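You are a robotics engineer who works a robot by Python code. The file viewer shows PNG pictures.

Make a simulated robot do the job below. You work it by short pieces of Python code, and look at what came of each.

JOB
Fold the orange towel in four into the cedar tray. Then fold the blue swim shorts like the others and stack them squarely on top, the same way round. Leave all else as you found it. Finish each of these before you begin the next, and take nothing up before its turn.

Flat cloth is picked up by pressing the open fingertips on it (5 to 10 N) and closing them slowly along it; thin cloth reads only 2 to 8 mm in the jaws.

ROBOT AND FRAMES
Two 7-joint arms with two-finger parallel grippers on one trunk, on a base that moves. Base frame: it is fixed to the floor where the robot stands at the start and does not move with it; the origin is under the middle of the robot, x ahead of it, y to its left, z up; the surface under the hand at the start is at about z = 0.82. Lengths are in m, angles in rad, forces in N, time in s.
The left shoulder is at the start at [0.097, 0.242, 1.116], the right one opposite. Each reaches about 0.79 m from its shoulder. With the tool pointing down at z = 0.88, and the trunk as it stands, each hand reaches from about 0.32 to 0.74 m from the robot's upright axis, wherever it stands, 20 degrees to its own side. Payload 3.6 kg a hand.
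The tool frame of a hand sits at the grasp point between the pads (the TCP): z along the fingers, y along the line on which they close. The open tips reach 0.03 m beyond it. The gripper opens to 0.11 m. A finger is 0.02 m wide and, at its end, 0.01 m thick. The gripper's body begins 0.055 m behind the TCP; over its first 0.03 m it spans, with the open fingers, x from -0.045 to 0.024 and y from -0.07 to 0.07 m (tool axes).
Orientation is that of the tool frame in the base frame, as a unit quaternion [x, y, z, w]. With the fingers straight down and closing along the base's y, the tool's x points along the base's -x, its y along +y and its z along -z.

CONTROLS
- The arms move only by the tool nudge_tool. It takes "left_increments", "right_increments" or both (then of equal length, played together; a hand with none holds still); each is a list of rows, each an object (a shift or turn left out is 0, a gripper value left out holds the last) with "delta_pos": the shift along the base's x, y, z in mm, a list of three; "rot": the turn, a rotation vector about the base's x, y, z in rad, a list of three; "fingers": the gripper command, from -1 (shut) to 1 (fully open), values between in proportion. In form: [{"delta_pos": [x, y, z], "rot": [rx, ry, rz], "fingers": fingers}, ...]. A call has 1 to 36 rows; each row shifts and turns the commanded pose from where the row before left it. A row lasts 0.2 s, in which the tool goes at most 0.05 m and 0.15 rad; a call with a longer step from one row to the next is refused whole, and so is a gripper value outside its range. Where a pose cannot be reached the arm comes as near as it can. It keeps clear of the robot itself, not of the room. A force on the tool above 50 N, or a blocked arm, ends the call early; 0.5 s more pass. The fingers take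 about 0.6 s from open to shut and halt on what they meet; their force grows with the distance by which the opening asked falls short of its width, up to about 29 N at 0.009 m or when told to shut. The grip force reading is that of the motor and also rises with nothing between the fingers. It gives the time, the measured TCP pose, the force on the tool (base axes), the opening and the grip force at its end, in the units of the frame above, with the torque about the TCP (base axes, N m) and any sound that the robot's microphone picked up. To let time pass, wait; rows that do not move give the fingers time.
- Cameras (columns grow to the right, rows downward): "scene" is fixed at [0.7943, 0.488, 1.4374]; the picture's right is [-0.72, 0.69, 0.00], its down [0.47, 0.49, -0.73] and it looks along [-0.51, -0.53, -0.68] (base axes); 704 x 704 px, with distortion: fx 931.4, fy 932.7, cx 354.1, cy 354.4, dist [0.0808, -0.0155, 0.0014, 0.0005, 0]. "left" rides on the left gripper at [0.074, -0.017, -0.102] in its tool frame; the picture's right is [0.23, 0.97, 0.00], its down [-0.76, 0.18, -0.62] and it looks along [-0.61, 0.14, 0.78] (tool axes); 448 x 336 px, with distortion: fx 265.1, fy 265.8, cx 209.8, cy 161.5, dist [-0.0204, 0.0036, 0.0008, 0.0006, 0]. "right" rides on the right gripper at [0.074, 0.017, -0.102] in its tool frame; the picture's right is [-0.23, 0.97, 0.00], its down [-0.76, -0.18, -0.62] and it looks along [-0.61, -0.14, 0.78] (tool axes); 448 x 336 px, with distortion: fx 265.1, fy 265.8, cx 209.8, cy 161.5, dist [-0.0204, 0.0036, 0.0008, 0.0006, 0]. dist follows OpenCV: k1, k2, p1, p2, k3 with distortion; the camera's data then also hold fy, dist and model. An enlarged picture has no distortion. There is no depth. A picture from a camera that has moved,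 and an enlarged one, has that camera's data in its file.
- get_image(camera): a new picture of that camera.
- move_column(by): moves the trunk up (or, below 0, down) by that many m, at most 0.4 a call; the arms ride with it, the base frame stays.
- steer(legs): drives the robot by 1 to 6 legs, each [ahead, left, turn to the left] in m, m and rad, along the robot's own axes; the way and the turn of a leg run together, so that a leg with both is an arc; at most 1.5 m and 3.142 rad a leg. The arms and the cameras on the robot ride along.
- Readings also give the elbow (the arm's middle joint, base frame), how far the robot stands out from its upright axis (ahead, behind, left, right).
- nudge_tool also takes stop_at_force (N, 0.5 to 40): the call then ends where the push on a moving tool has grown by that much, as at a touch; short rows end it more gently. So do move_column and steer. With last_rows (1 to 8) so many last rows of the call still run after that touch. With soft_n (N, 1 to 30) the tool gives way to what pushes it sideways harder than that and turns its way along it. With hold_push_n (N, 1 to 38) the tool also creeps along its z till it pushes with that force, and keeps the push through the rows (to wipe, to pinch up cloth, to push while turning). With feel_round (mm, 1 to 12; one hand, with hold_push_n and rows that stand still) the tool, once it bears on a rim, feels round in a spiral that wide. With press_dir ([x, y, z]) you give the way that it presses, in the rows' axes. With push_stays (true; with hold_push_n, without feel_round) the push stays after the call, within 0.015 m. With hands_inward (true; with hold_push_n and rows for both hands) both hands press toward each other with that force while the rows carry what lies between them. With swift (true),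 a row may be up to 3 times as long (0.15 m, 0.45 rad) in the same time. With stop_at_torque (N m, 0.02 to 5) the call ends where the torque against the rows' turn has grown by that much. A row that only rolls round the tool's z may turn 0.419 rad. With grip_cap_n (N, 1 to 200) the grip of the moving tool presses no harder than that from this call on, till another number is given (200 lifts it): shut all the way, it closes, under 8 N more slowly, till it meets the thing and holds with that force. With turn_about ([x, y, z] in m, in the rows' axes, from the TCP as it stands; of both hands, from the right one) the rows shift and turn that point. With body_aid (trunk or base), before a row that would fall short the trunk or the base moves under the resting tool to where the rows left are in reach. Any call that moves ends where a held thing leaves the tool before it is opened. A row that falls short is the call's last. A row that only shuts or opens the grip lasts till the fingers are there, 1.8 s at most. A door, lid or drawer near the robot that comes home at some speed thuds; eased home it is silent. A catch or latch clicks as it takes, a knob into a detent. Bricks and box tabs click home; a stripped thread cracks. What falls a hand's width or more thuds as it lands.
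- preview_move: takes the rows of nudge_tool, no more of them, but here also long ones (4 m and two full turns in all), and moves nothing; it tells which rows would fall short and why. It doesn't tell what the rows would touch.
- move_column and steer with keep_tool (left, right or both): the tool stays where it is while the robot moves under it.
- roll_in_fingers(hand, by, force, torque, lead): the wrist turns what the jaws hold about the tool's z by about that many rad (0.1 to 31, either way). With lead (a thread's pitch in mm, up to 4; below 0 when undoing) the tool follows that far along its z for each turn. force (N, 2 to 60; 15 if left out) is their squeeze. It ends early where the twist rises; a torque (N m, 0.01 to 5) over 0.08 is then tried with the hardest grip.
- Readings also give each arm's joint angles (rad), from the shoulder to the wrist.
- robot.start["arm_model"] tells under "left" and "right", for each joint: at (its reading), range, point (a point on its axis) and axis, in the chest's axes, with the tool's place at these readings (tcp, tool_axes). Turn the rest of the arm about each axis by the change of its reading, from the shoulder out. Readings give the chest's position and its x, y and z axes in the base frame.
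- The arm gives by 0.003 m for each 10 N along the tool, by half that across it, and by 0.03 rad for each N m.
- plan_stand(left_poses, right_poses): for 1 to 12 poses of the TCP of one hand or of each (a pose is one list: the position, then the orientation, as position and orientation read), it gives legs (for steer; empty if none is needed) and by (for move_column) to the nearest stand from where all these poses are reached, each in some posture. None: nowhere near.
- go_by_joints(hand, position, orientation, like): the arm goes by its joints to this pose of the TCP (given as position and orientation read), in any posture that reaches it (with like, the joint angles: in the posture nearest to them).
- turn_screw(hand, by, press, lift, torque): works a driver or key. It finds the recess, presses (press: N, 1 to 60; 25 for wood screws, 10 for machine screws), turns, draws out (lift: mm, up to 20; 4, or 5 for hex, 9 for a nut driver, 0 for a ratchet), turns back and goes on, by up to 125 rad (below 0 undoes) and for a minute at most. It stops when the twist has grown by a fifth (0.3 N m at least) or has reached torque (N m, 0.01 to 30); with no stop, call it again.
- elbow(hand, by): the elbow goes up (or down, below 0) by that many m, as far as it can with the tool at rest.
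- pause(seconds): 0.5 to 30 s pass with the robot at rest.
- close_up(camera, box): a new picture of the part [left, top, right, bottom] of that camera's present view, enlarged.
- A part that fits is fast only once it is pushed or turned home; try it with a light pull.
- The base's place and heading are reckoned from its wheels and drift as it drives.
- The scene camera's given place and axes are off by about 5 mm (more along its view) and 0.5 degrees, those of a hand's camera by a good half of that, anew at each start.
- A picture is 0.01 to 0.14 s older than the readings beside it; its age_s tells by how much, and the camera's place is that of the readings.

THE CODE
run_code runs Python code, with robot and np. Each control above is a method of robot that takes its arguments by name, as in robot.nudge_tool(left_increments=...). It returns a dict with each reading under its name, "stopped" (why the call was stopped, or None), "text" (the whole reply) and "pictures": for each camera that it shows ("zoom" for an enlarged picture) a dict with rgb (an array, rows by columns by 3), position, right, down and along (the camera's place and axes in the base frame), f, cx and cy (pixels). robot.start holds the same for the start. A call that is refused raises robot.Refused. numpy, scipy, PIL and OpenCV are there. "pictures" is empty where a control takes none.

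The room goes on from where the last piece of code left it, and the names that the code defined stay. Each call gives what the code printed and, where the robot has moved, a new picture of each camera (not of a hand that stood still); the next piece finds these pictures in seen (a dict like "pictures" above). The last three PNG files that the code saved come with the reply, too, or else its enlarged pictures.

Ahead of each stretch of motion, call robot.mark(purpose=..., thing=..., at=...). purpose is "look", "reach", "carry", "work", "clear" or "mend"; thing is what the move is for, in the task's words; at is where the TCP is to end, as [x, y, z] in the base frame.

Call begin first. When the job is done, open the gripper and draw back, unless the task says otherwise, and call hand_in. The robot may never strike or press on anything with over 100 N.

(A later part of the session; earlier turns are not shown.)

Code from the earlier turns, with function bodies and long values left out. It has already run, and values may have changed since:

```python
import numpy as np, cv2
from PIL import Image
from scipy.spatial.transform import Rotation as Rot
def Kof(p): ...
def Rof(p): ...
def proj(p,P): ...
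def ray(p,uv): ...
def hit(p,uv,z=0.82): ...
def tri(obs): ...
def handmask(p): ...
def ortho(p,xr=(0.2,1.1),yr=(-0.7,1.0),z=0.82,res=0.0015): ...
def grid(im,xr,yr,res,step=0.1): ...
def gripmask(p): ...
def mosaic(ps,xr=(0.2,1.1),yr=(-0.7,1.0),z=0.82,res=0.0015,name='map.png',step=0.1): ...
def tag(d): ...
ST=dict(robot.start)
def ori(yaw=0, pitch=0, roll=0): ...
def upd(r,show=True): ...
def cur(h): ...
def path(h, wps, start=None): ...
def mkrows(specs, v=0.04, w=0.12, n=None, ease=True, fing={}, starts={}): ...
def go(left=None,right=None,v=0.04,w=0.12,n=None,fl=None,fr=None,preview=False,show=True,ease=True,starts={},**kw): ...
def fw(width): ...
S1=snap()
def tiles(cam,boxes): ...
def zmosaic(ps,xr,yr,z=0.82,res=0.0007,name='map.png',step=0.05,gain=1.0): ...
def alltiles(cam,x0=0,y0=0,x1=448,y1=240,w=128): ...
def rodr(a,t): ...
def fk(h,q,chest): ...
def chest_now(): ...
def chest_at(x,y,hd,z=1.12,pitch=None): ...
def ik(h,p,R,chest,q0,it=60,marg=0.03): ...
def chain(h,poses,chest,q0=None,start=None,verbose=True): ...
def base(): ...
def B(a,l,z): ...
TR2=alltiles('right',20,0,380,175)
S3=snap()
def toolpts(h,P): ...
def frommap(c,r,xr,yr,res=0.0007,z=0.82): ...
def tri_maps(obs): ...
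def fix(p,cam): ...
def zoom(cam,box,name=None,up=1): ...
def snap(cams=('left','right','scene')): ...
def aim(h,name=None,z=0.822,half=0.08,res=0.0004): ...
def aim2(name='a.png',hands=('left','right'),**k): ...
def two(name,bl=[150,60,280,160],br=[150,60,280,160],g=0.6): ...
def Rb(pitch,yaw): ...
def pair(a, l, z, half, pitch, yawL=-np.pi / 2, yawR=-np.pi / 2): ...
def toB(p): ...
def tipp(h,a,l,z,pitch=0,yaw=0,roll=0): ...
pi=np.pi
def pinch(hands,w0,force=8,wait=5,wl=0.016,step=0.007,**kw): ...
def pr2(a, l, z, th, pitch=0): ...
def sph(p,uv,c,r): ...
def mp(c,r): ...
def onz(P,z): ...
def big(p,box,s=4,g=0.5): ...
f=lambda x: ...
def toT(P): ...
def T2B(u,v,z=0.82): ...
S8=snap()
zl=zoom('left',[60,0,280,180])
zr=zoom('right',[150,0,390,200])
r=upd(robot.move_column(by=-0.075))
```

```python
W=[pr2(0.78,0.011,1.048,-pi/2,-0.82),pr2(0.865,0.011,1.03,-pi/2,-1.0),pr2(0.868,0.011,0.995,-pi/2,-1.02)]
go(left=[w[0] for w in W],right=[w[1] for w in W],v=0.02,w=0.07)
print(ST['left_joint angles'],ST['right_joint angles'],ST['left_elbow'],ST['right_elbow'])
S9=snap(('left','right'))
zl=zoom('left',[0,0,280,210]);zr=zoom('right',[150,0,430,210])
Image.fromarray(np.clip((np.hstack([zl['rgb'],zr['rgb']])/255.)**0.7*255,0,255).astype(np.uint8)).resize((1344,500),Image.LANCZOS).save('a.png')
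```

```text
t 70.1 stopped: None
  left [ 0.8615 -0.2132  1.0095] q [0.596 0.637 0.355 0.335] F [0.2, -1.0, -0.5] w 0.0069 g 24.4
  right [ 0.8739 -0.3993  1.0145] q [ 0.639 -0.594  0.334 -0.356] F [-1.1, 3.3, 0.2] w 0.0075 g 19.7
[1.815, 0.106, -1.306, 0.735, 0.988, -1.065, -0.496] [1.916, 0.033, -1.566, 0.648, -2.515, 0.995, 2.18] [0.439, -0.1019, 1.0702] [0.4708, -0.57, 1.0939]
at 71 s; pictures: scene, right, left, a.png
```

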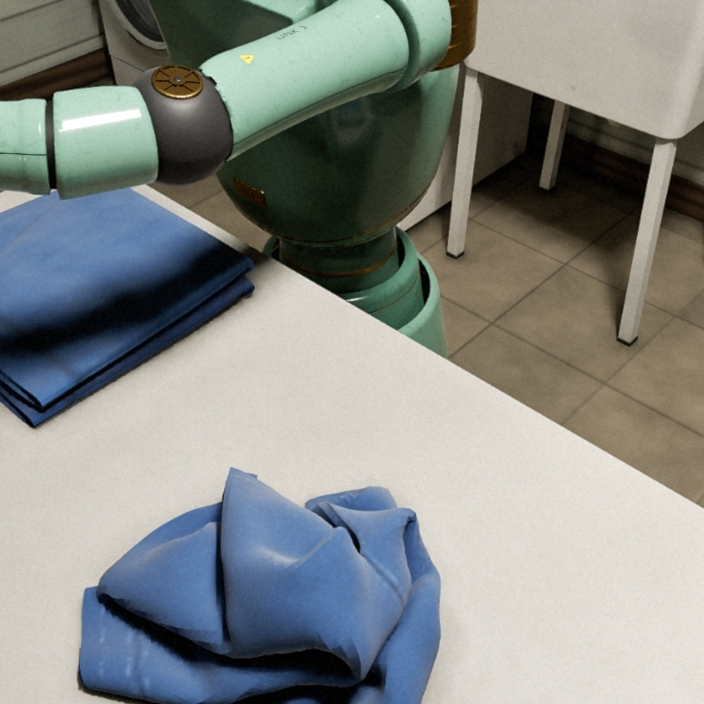

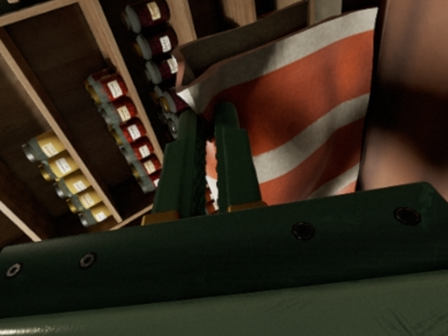

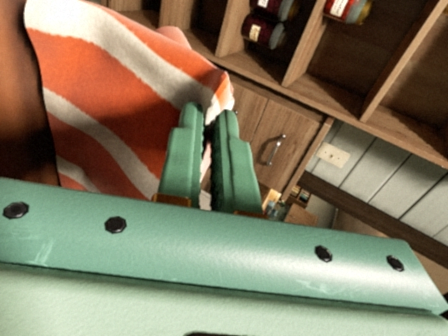

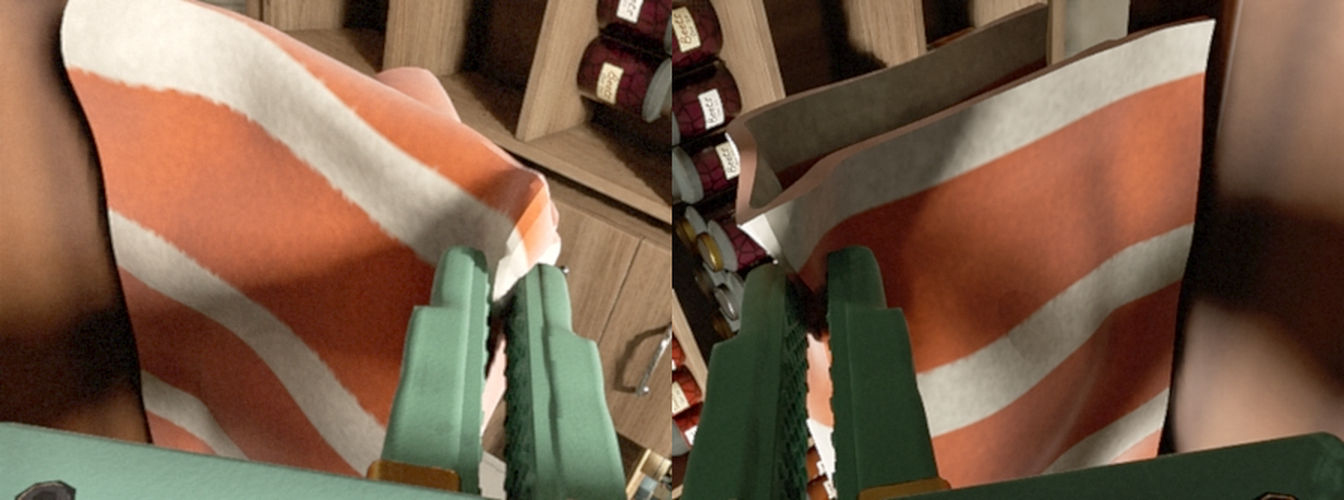

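```python
W=[pr2(0.848,0.011,0.984,-pi/2,-1.0),pr2(0.81,0.011,0.970,-pi/2,-0.9),pr2(0.755,0.011,0.932,-pi/2,-0.7),pr2(0.715,0.011,0.885,-pi/2,-0.52),pr2(0.697,0.011,0.853,-pi/2,-0.42)]
robot.mark(purpose='carry',thing='orange towel',at=list(W[-1][0][0]))
go(left=[w[0] for w in W],right=[w[1] for w in W],v=0.018,w=0.07)
print(ST['left_joint angles'],ST['right_joint angles'],ST['left_elbow'],ST['right_elbow'])
S10=snap(('left','right'))
zl=zoom('left',[100,0,448,260]);zr=zoom('right',[0,0,348,260])
Image.fromarray(np.clip((np.hstack([zl['rgb'],zr['rgb']])/255.)**0.7*255,0,255).astype(np.uint8)).resize((1344,500),Image.LANCZOS).save('a.png')
```

```text
t 74.4 stopped: None
  left [ 0.7035 -0.2256  0.8806] q [0.665 0.717 0.156 0.143] F [0.4, -0.6, 0.0] w 0.0064 g 23.2
  right [ 0.7169 -0.4103  0.8866] q [ 0.717 -0.666  0.142 -0.152] F [0.1, 1.6, 0.5] w 0.0072 g 18.6
[1.674, 0.349, -1.351, 1.333, 1.562, -1.737, -0.077] [1.876, 0.293, -1.66, 1.281, -2.321, 1.524, 2.175] [0.42, -0.028, 1.0259] [0.472, -0.6522, 1.078]
at 74 s; pictures: scene, right, left, a.png
```

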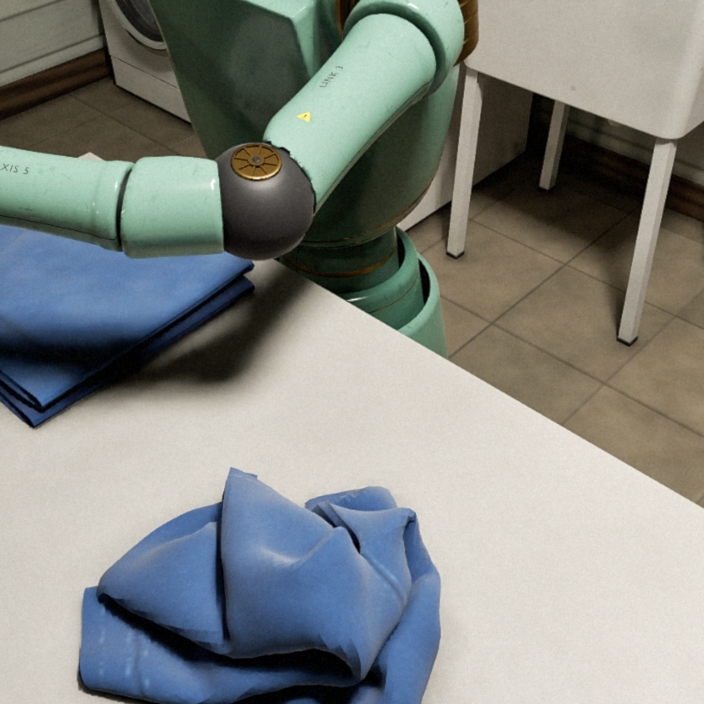

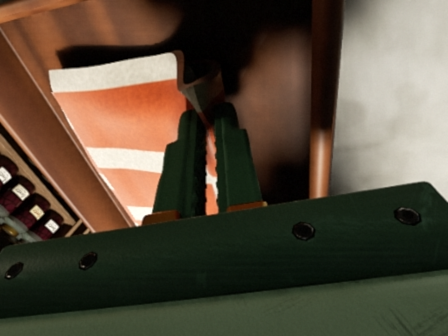

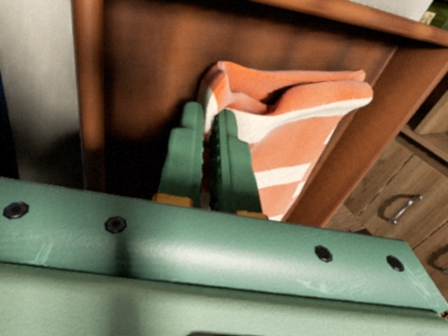

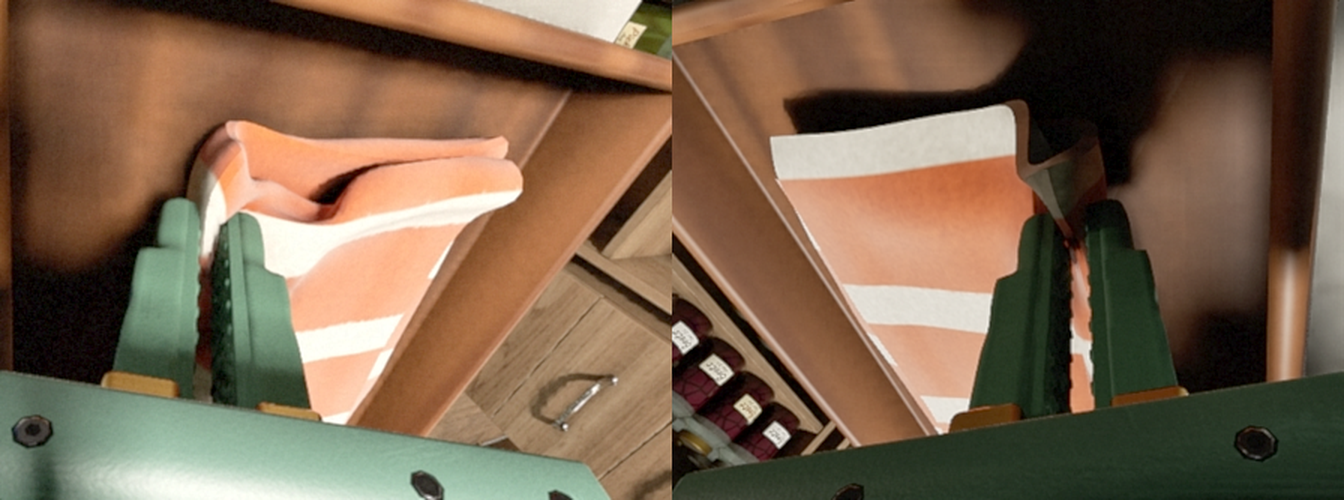

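```python
for nm,p,uv,z in(('L near rim inner',S10['left'],[104,100],0.865),('L far floor corner',S10['left'],[395,47],0.83),('L towel far corner',S10['left'],[363,72],0.835),('L fold',S10['left'],[220,63],0.85),('R near rim inner',S10['right'],[312,100],0.865),('R towel far corner',S10['right'],[51,70],0.838),('R far floor',S10['right'],[30,75],0.83),('R fold',S10['right'],[210,62],0.85)):
    print(nm,np.round(toB(hit(p,[uv],z)[0]),3))
print(toB(toolpts('left',[0,0,0.03])),toB(toolpts('right',[0,0,0.03])))
```

```text
L near rim inner [0.641 0.122]
L far floor corner [0.867 0.155]
L towel far corner [0.837 0.134]
L fold [0.698 0.136]
R near rim inner [ 0.642 -0.098]
R towel far corner [ 0.84  -0.112]
R far floor [ 0.886 -0.107]
R fold [ 0.693 -0.112]
[0.697501   0.10337227] [ 0.69774937 -0.08193932]
at 74 s; pictures: none, as the robot has not moved
```

```python
robot.mark(purpose='clear',thing='orange towel',at=list(tipp('left',0.66,0.16,1.04,-0.1,-pi/2)[0]))
o=fw(0.028)
rows=[{'fingers':o,'delta_pos':[-3,0,-2]},{'delta_pos':[0,0,0]}]
upd(robot.nudge_tool(left_increments=rows,right_increments=rows))
L=[tipp('left',0.684,0.104,0.895,-0.42,-pi/2),tipp('left',0.68,0.12,0.97,-0.3,-pi/2),tipp('left',0.66,0.16,1.07,-0.2,-pi/2)]
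Rr=[tipp('right',0.684,-0.082,0.895,-0.42,-1.5*pi),tipp('right',0.68,-0.10,0.97,-0.3,-1.5*pi),tipp('right',0.66,-0.14,1.07,-0.2,-1.5*pi)]
go(left=L,right=Rr,v=0.035)
S11=snap()
TL11=alltiles('left',130,0,400,215,w=160);TR11=alltiles('right',20,0,290,215,w=160)
a=zmosaic(TL11,(0.62,0.95),(-0.52,-0.12),z=0.84,res=0.0006,name=None);b=zmosaic(TR11,(0.62,0.95),(-0.52,-0.12),z=0.84,res=0.0006,name=None)
Image.fromarray(np.hstack([grid(x,(0.62,0.95),(-0.52,-0.12),0.0006,0.05) for x in(a,b)])).save('a.png')
```

```text
t 74.8 stopped: None
  left [ 0.7003 -0.2248  0.8788] q [0.665 0.716 0.156 0.144] F [0.1, -0.1, 0.1] w 0.0283 g 0.1
  right [ 0.7138 -0.4108  0.8849] q [ 0.717 -0.666  0.142 -0.152] F [-0.1, 1.1, 0.2] w 0.0282 g 0.0
t 77.2 stopped: None
  left [ 0.6681 -0.1716  1.0993] q [0.68  0.726 0.073 0.068] F [0.6, -0.6, 0.0] w 0.0283 g 0.1
  right [ 0.6891 -0.4698  1.1058] q [ 0.725 -0.681  0.068 -0.076] F [0.1, 0.6, 0.0] w 0.0282 g 0.2
at 77 s; pictures: scene, right, left, a.png
```

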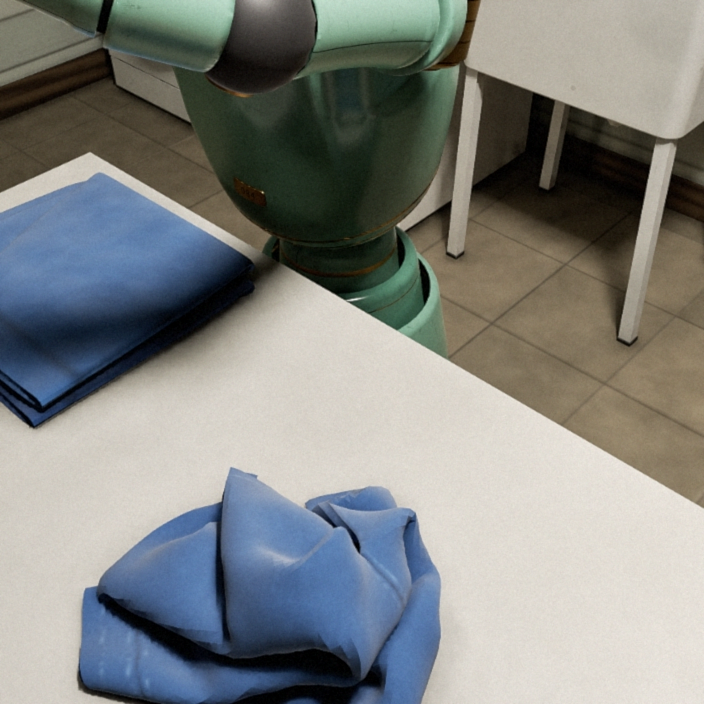

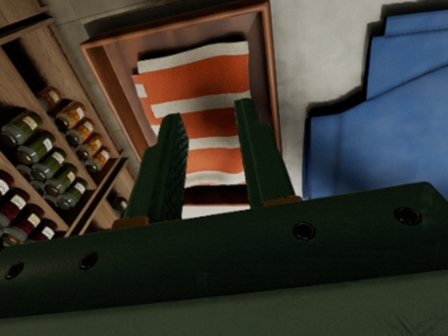

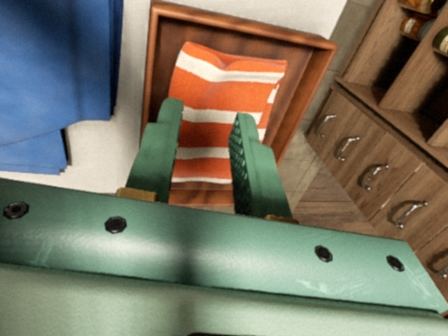

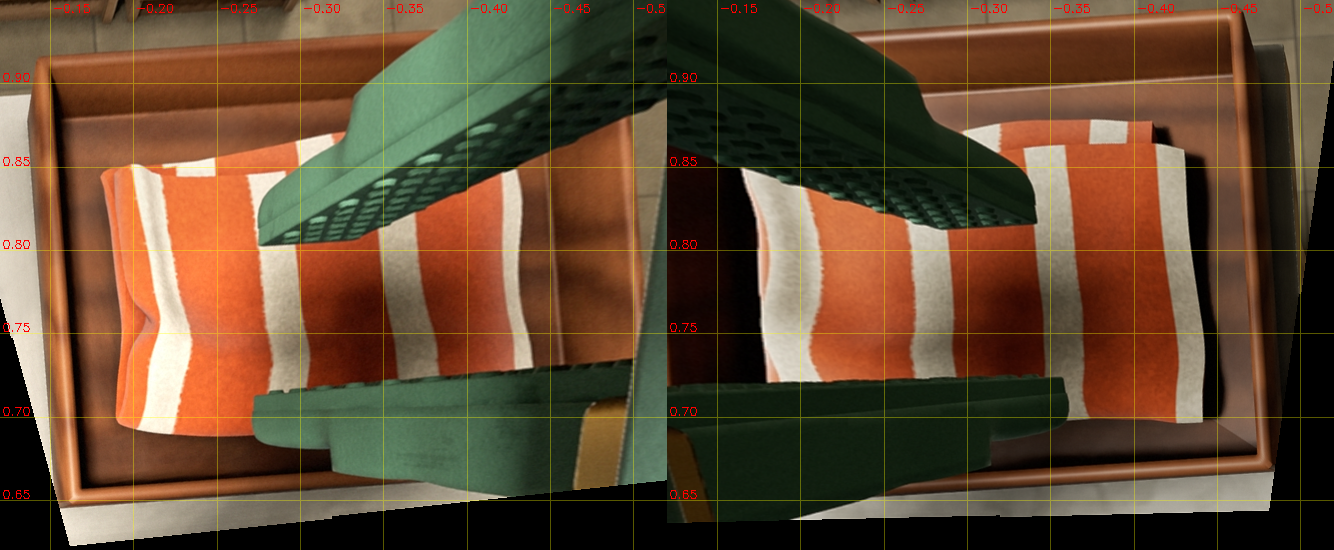

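```python
def sv(name,ims,g=0.7,axis=1,up=1):
    n=min(x.shape[1-axis] for x in ims); ims=[x[:n] if axis==1 else x[:,:n] for x in ims]
    o=np.clip((np.concatenate(ims,axis)/255.)**g*255,0,255).astype(np.uint8)
    if up!=1: o=cv2.resize(o,None,fx=up,fy=up,interpolation=cv2.INTER_CUBIC)
    Image.fromarray(o).save(name)
sv('a.png',[zoom('left',[0,0,140,190])['rgb'],zoom('right',[290,0,448,200])['rgb']],up=1.5)
sv('b.png',[zoom('scene',[0,330,110,440])['rgb'],zoom('scene',[170,230,280,340])['rgb']],g=0.55)
sv('c.png',[zoom('scene',[0,150,130,280])['rgb'],zoom('left',[150,20,310,140],up=1)['rgb'].repeat(2,0).repeat(2,1)])
```

```text
at 77 s; pictures: a.png, b.png, c.png
```

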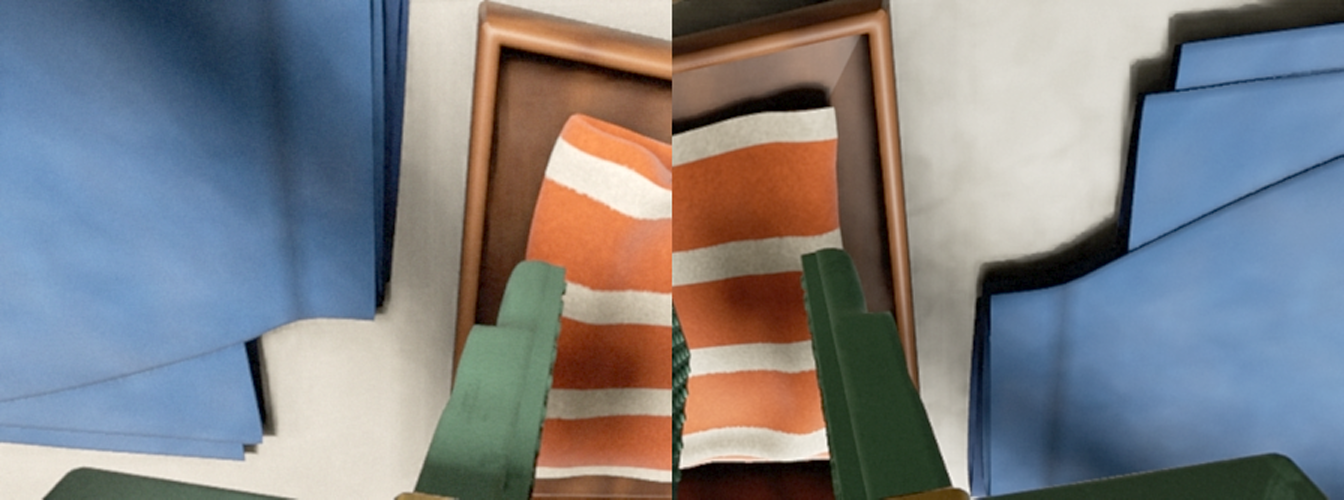

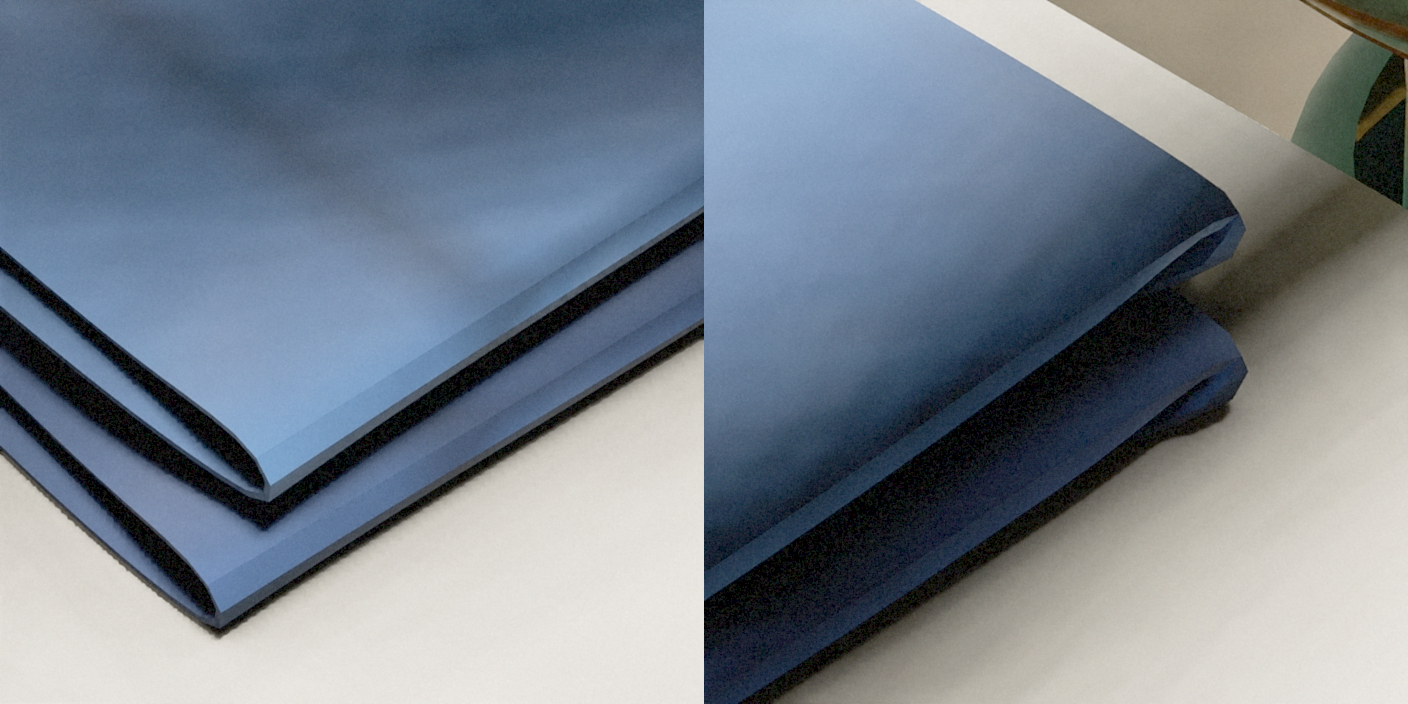

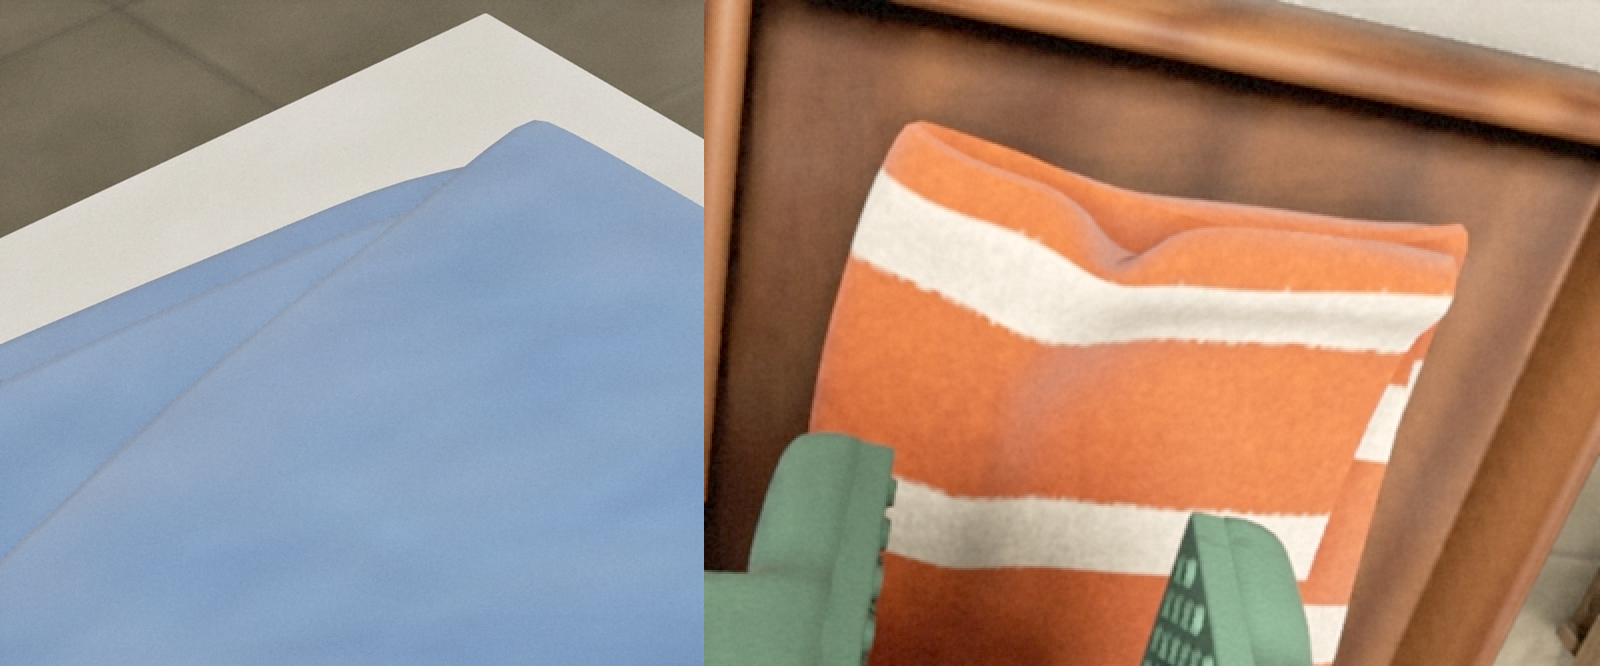

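```python
ZS=[zoom('scene',b) for b in([60,450,310,700],[220,450,470,700])]
sv('a.png',[z['rgb'] for z in ZS],g=0.7)
sv('b.png',[zmosaic(TR2,(0.40,0.74),(0.0,0.34),z=0.85,res=0.0005,name=None),zmosaic(ZS,(0.40,0.74),(0.0,0.34),z=0.85,res=0.0005,name=None)],g=0.8)
sv('c.png',[big(S3['right'],[200,80,340,210],5,0.8),big(S1['left'],[30,0,190,130],5,0.9)],g=1)
```

```text
at 77 s; pictures: a.png, b.png, c.png
```

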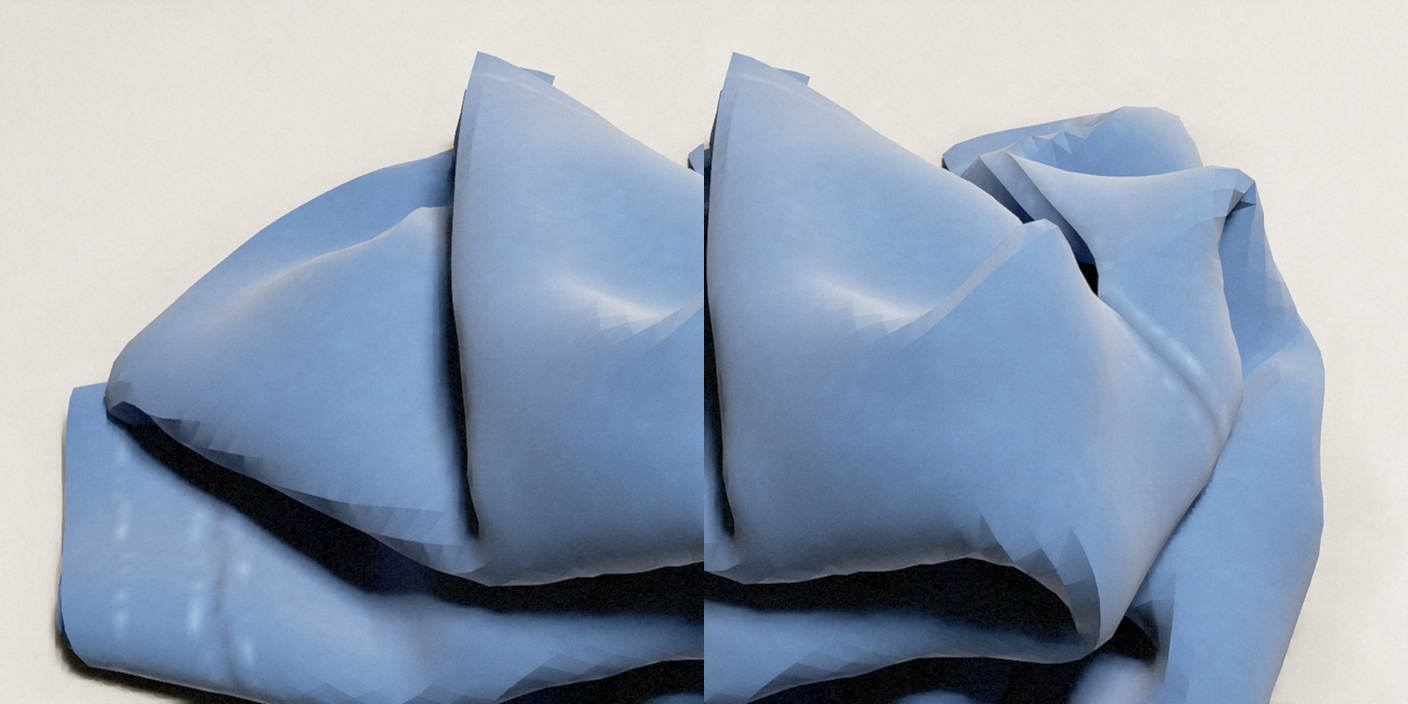

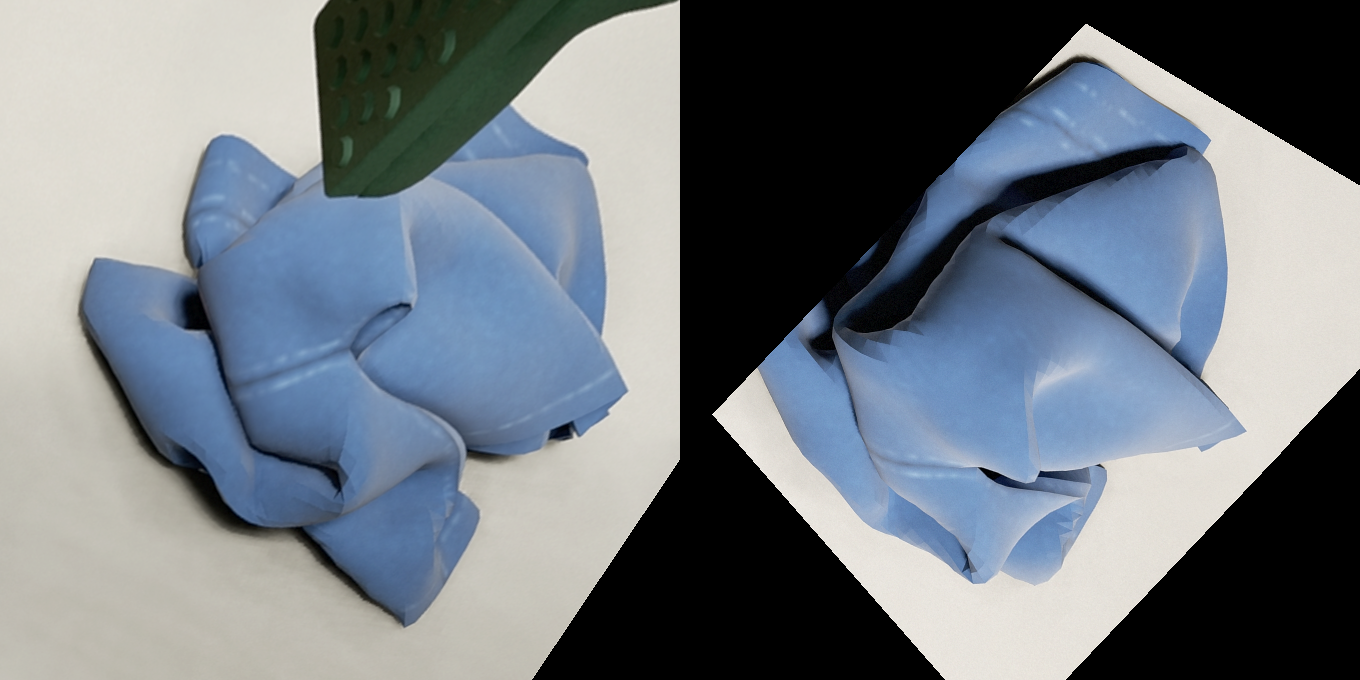

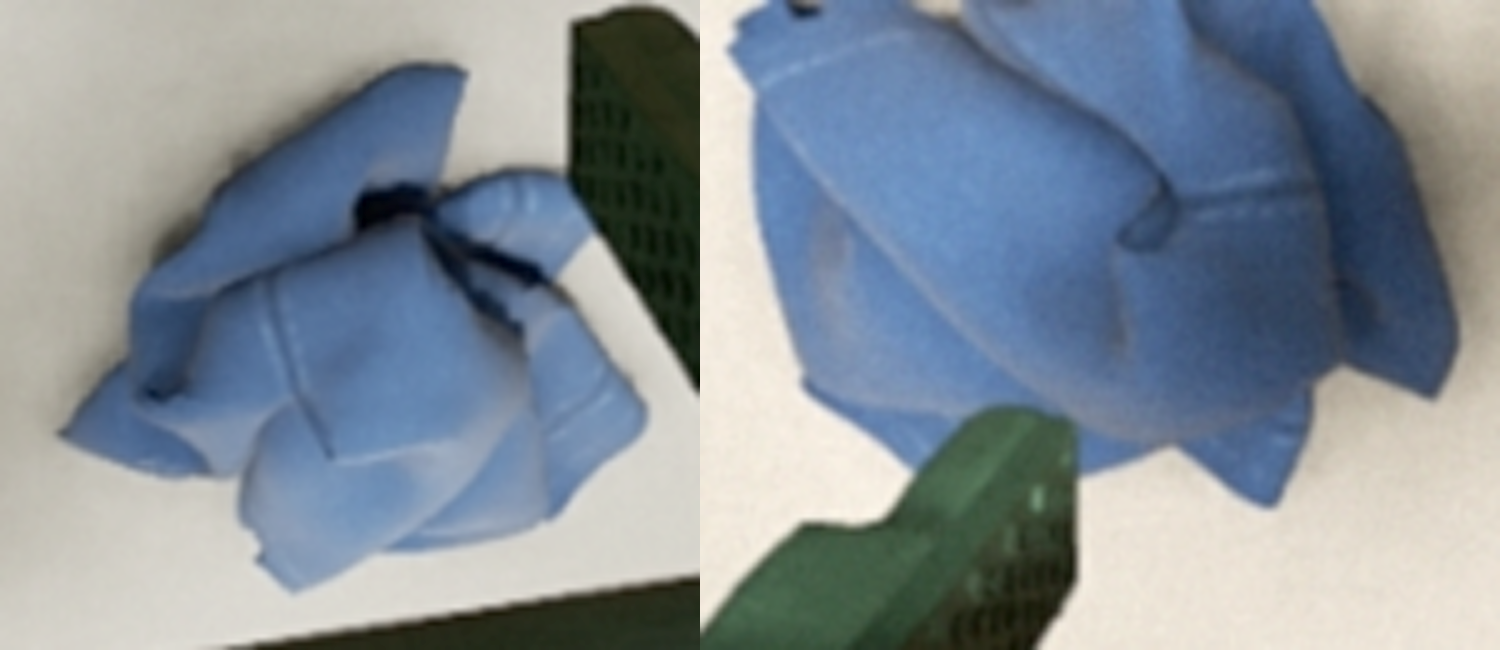

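```python
robot.mark(purpose='reach',thing='blue swim shorts',at=[0.66,0.21,0.86])
r=upd(robot.steer(legs=[[0.028,0.485,0.006]])); print(r['robot x, y, heading'],toT(np.r_[base()[:2],0]))
hd=base()[2]
S12=snap()
TL12=alltiles('left',0,0,350,200,w=128);TR12=alltiles('right',100,0,448,200,w=128)
XR=(0.42,0.78);YR=(-0.02,0.34)
Image.fromarray(np.hstack([grid(zmosaic(T,XR,YR,z=0.835,res=0.0005,name=None),XR,YR,0.0005,0.05) for T in(TL12,TR12)])).save('a.png')
```

```text
t 80.3 stopped: None
  left [0.6646 0.3116 1.0992] q [0.677 0.729 0.074 0.068] F [0.3, -0.2, 0.1] w 0.0283 g 0.1
  right [0.6877 0.0127 1.1056] q [ 0.728 -0.678  0.068 -0.076] F [0.2, 0.6, -0.1] w 0.0282 g 0.1
[0.0255, 0.0942, 0.079] [[-0.246  0.608]]
at 80 s; pictures: scene, right, left, a.png
```

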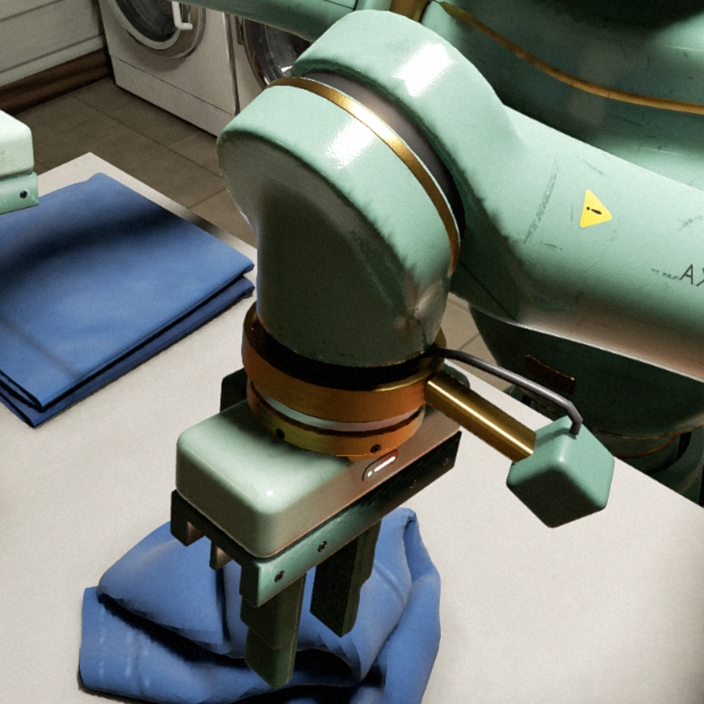

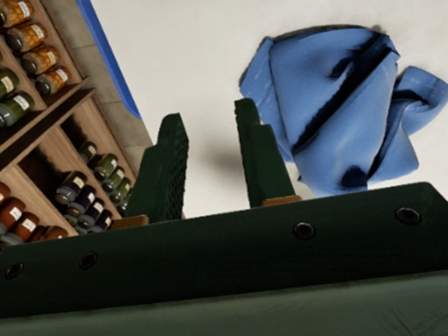

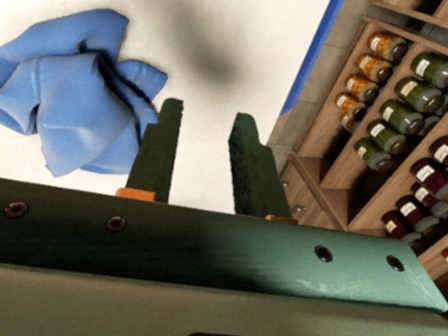

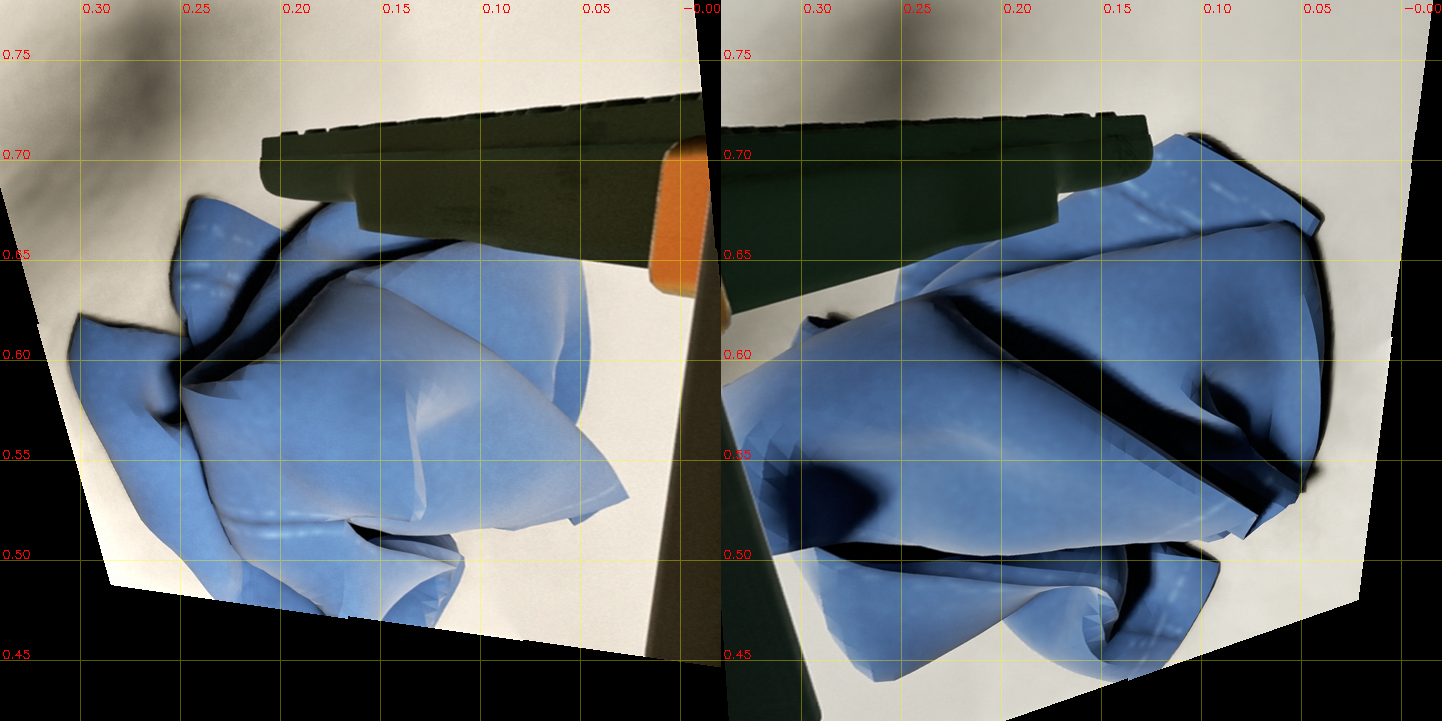

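```python
def zc(cam,uv,w=80):
    h=w*0.75 if cam!='scene' else w
    W,H=(448,336) if cam!='scene' else (704,704)
    x=min(max(uv[0]-w/2,0),W-w);y=min(max(uv[1]-h/2,0),H-h)
    return zoom(cam,[x,y,x+w,y+h])
def zP(cam,P,w=80,S=None): return zc(cam,proj(S[cam],P)[0],w)
A=[zc('right',[265,65],80),zc('right',[380,55],80),zc('right',[412,100],80)]
Bz=[zc('left',[130,78],80),zc('left',[105,35],80),zc('left',[65,150],80)]
sv('a.png',[np.hstack([z['rgb'] for z in A]),np.hstack([z['rgb'] for z in Bz])],g=0.6,axis=0)
sv('b.png',[zoom('right',[230,10,448,200])['rgb']],g=0.55,up=2.5)
sv('c.png',[zoom('left',[0,0,200,180])['rgb']],g=0.8,up=2.5)
```

```text
at 80 s; pictures: a.png, b.png, c.png
```

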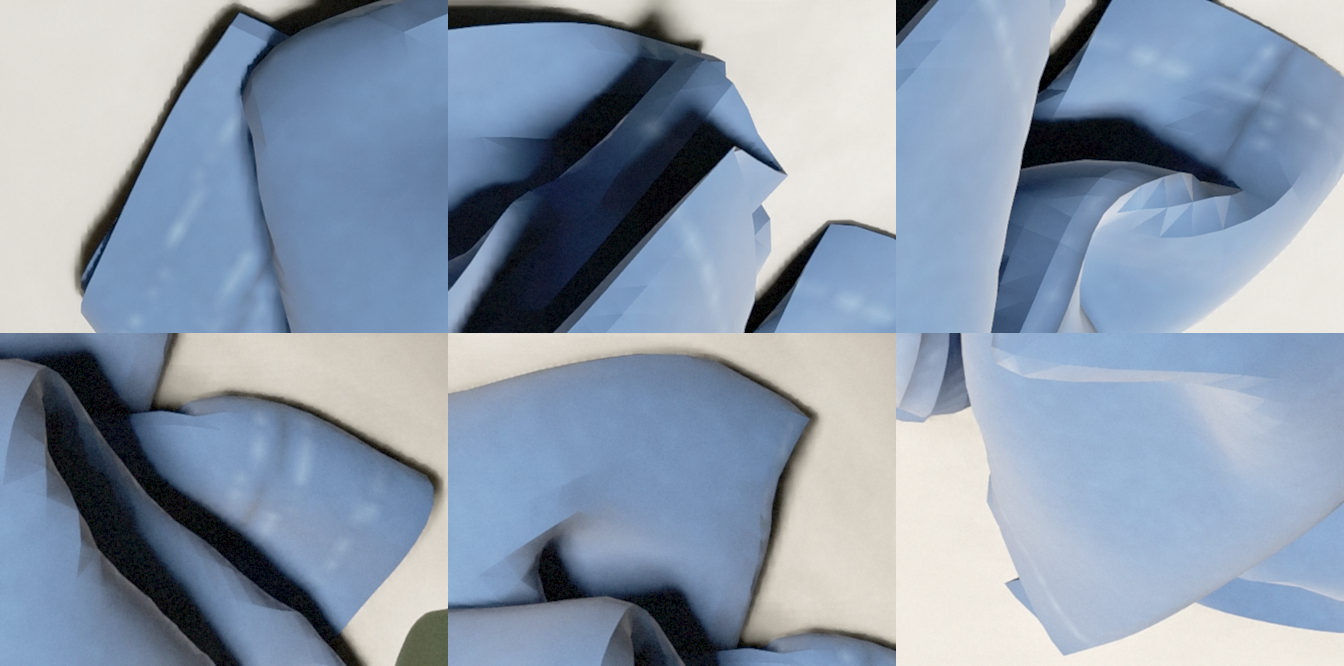

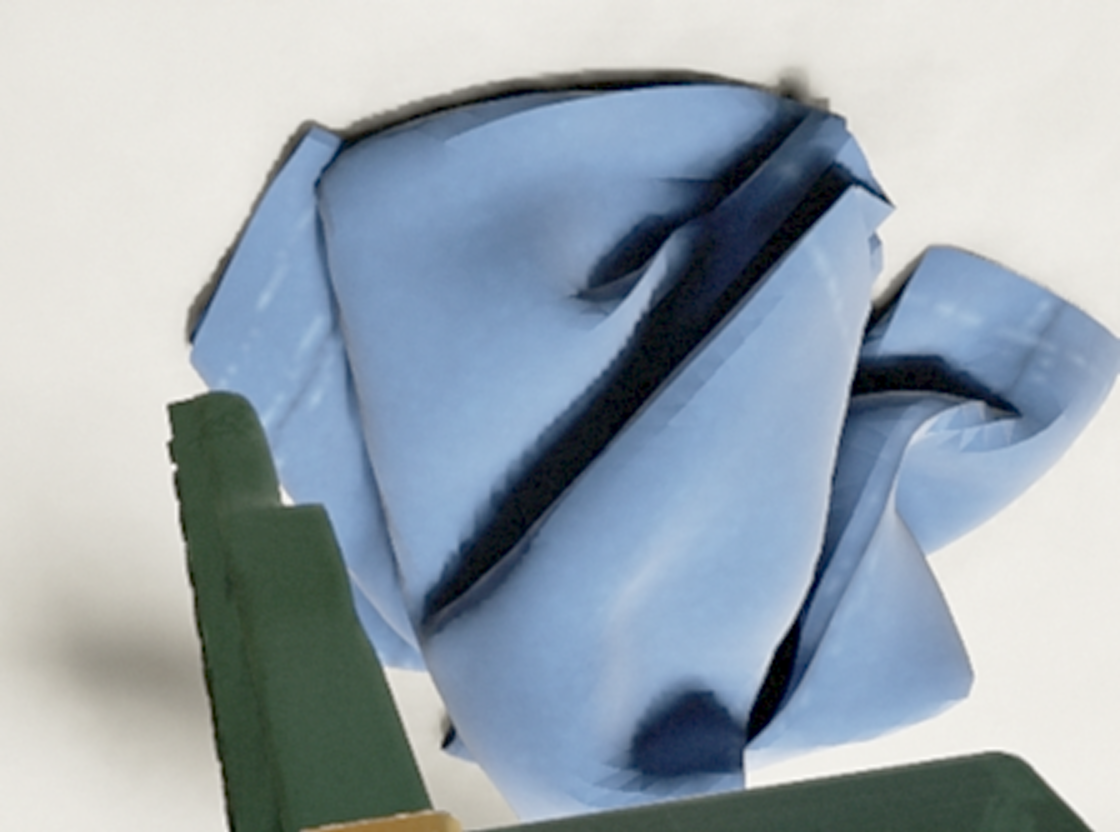

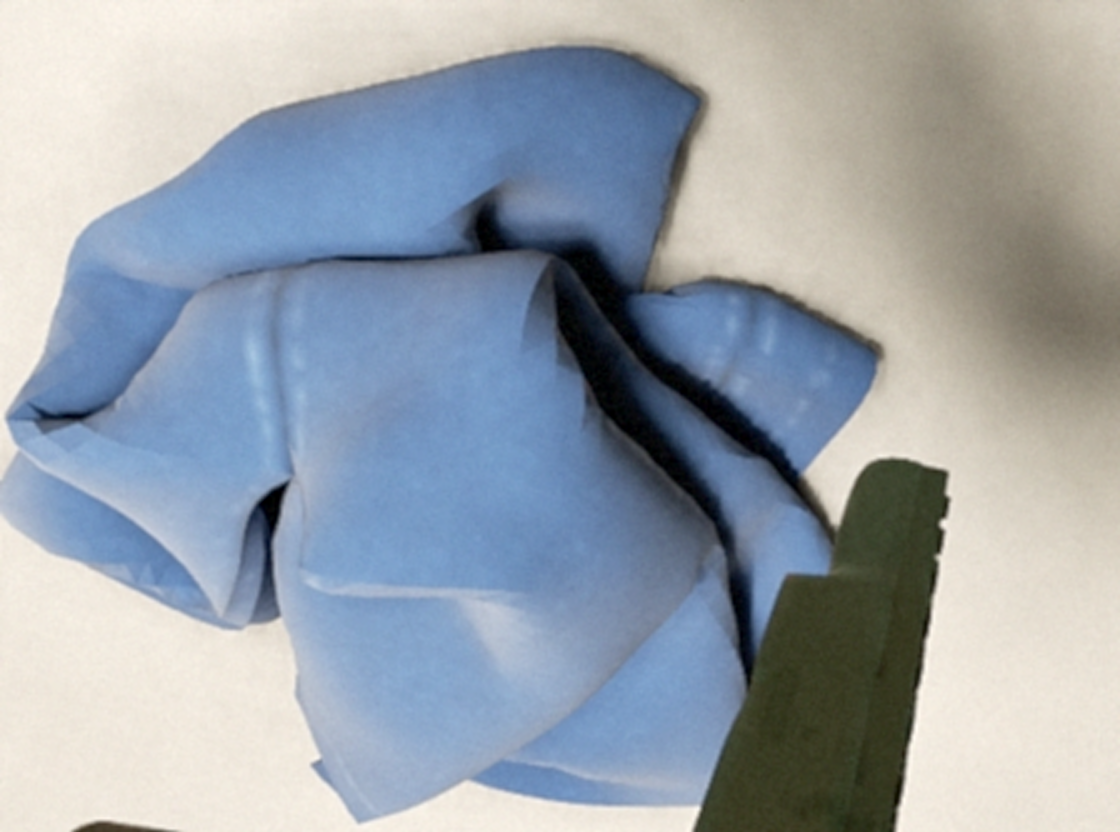

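```python
z=zoom('scene',[220,560,380,704]); im=np.clip((z['rgb']/255.)**0.6*255,0,255).astype(np.uint8).copy()
w=ST['left_gripper_width']/2
for sy in(-1,1):
    for yy in(w,w+0.01):
        for xx in(-0.01,0.01):
            uv=proj(z,toolpts('left',[[xx,sy*yy,0.03]]))[0]; cv2.circle(im,tuple(int(round(u)) for u in uv),3,(255,0,0) if yy==w else (255,255,0),-1)
Image.fromarray(im).save('a.png')
# matches between the scene picture and the hand cameras
print('A corner',tri([(A[0],[238,12]),(ZS[0],[74,388])]))
print('A fold',tri([(A[0],[82,300]),(ZS[0],[88,665])]))
print('tip over A',tri([(A[0],[243,88]),(ZS[0],[108,400])]))
print('C corner',tri([(A[1],[830-448,223]),(ZS[1],[943-704,160])]))
print('hem L/R',tri([(A[1],[737-448,148]),(Bz[2],[1062-896,654-333])]))
print('hem L/S',tri([(ZS[0],[478,52]),(Bz[2],[1062-896,654-333])]))
print('hem R/S',tri([(ZS[0],[478,52]),(A[1],[737-448,148])]))
print('hemV L/R',tri([(A[1],[786-448,172]),(Bz[2],[1005-896,584-333])]))
for zz in(0.825,0.835,0.845): print(zz,hit(A[0],[[238,12],[82,300],[243,88]],zz).round(3).tolist(),hit(A[1],[[382,223]],zz).round(3))
```

```text
A corner (array([0.66650986, 0.04800607, 0.8132139 ]), [0.004467729603592869, 0.004467729603593089])
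A fold (array([0.70944765, 0.12091873, 0.81496032]), [0.006398877496911291, 0.006398877496911275])
tip over A (array([0.66454044, 0.06366476, 0.82205334]), [0.005247974821777482, 0.0052479748217775105])
C corner (array([0.48616474, 0.10282545, 0.80753982]), [0.0005571442550978457, 0.0005571442550979439])
hem L/R (array([0.53722934, 0.05920985, 0.869766  ]), [0.00268727305496828, 0.002687273054968221])
hem L/S (array([0.55041311, 0.09890982, 0.90789754]), [0.0009428278690755501, 0.000942827869075434])
hem R/S (array([0.52940833, 0.06368666, 0.85842635]), [0.0007861306491220407, 0.00078613064912189])
hemV L/R (array([0.52111466, 0.07045392, 0.85547642]), [0.002328349665443087, 0.0023283496654431324])
0.825 [[0.67, 0.044, 0.825], [0.714, 0.114, 0.825], [0.67, 0.061, 0.825]] [[0.494 0.095 0.825]]
0.835 [[0.67, 0.041, 0.835], [0.712, 0.11, 0.835], [0.669, 0.058, 0.835]] [[0.499 0.091 0.835]]
0.845 [[0.67, 0.038, 0.845], [0.711, 0.105, 0.845], [0.669, 0.055, 0.845]] [[0.503 0.087 0.845]]
at 80 s; pictures: a.png
```

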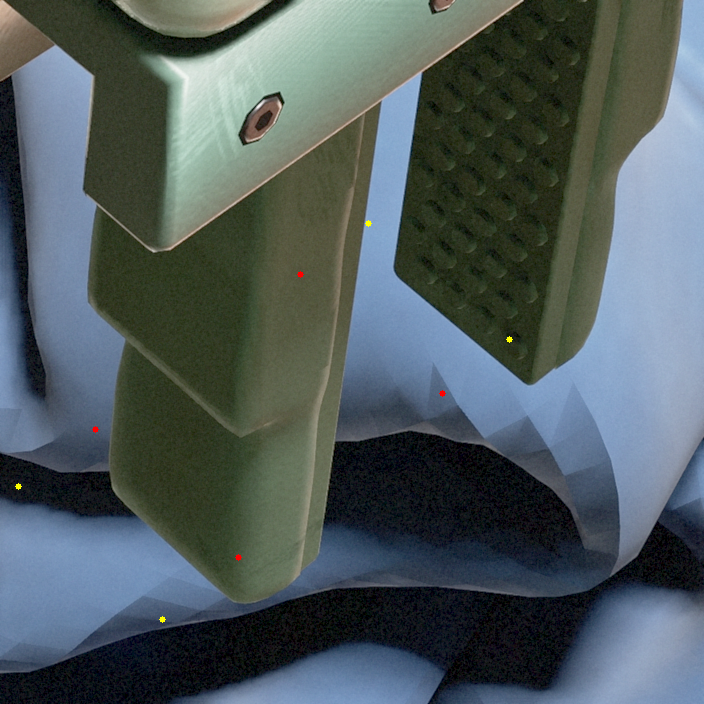

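```python
def tipw(p,yaw,pitch=0,roll=0):
    R=Rot.from_euler('y',pitch)*Rot.from_euler('x',roll)*ori(yaw); return (np.array(p,float)-R.apply([0,0,0.03]),R)
d2r=np.pi/180
SC_SHIFT=np.array([0.0066,-0.0063,0.0])
L=[tipw([0.56,0.22,1.05],-25*d2r,-0.1),tipw([0.46,0.115,0.97],40*d2r)]
Rr=[tipw([0.70,0.015,1.01],-283*d2r,-0.15),tipw([0.69,0.03,0.92],-297*d2r,-0.08)]
chain('left',L,chest_now());chain('right',Rr,chest_now())
r=go(left=L,right=Rr,preview=True)
```

```text
left [0.557 0.22  1.08 ] err 0.000 0.00 worst 0.000 [ 2.38  0.37 -1.7   1.5   2.65 -2.    1.27] elbow [0.37 0.45 1.22]
left [0.46  0.115 1.   ] err 0.000 0.00 worst 0.000 [ 2.57  0.11 -1.96  1.76  2.69 -1.46  2.41] elbow [0.36 0.38 1.27]
right [0.696 0.015 1.04 ] err 0.000 0.00 worst 0.000 [ 2.18  0.3  -1.67  1.04 -2.06  2.01  1.95] elbow [ 0.46 -0.17  1.17]
right [0.688 0.03  0.95 ] err 0.000 0.00 worst 0.000 [ 2.    0.3  -1.63  1.11 -2.11  1.92  2.3 ] elbow [ 0.47 -0.17  1.12]
20 rows; every row is in reach
at 80 s; pictures: scene
```

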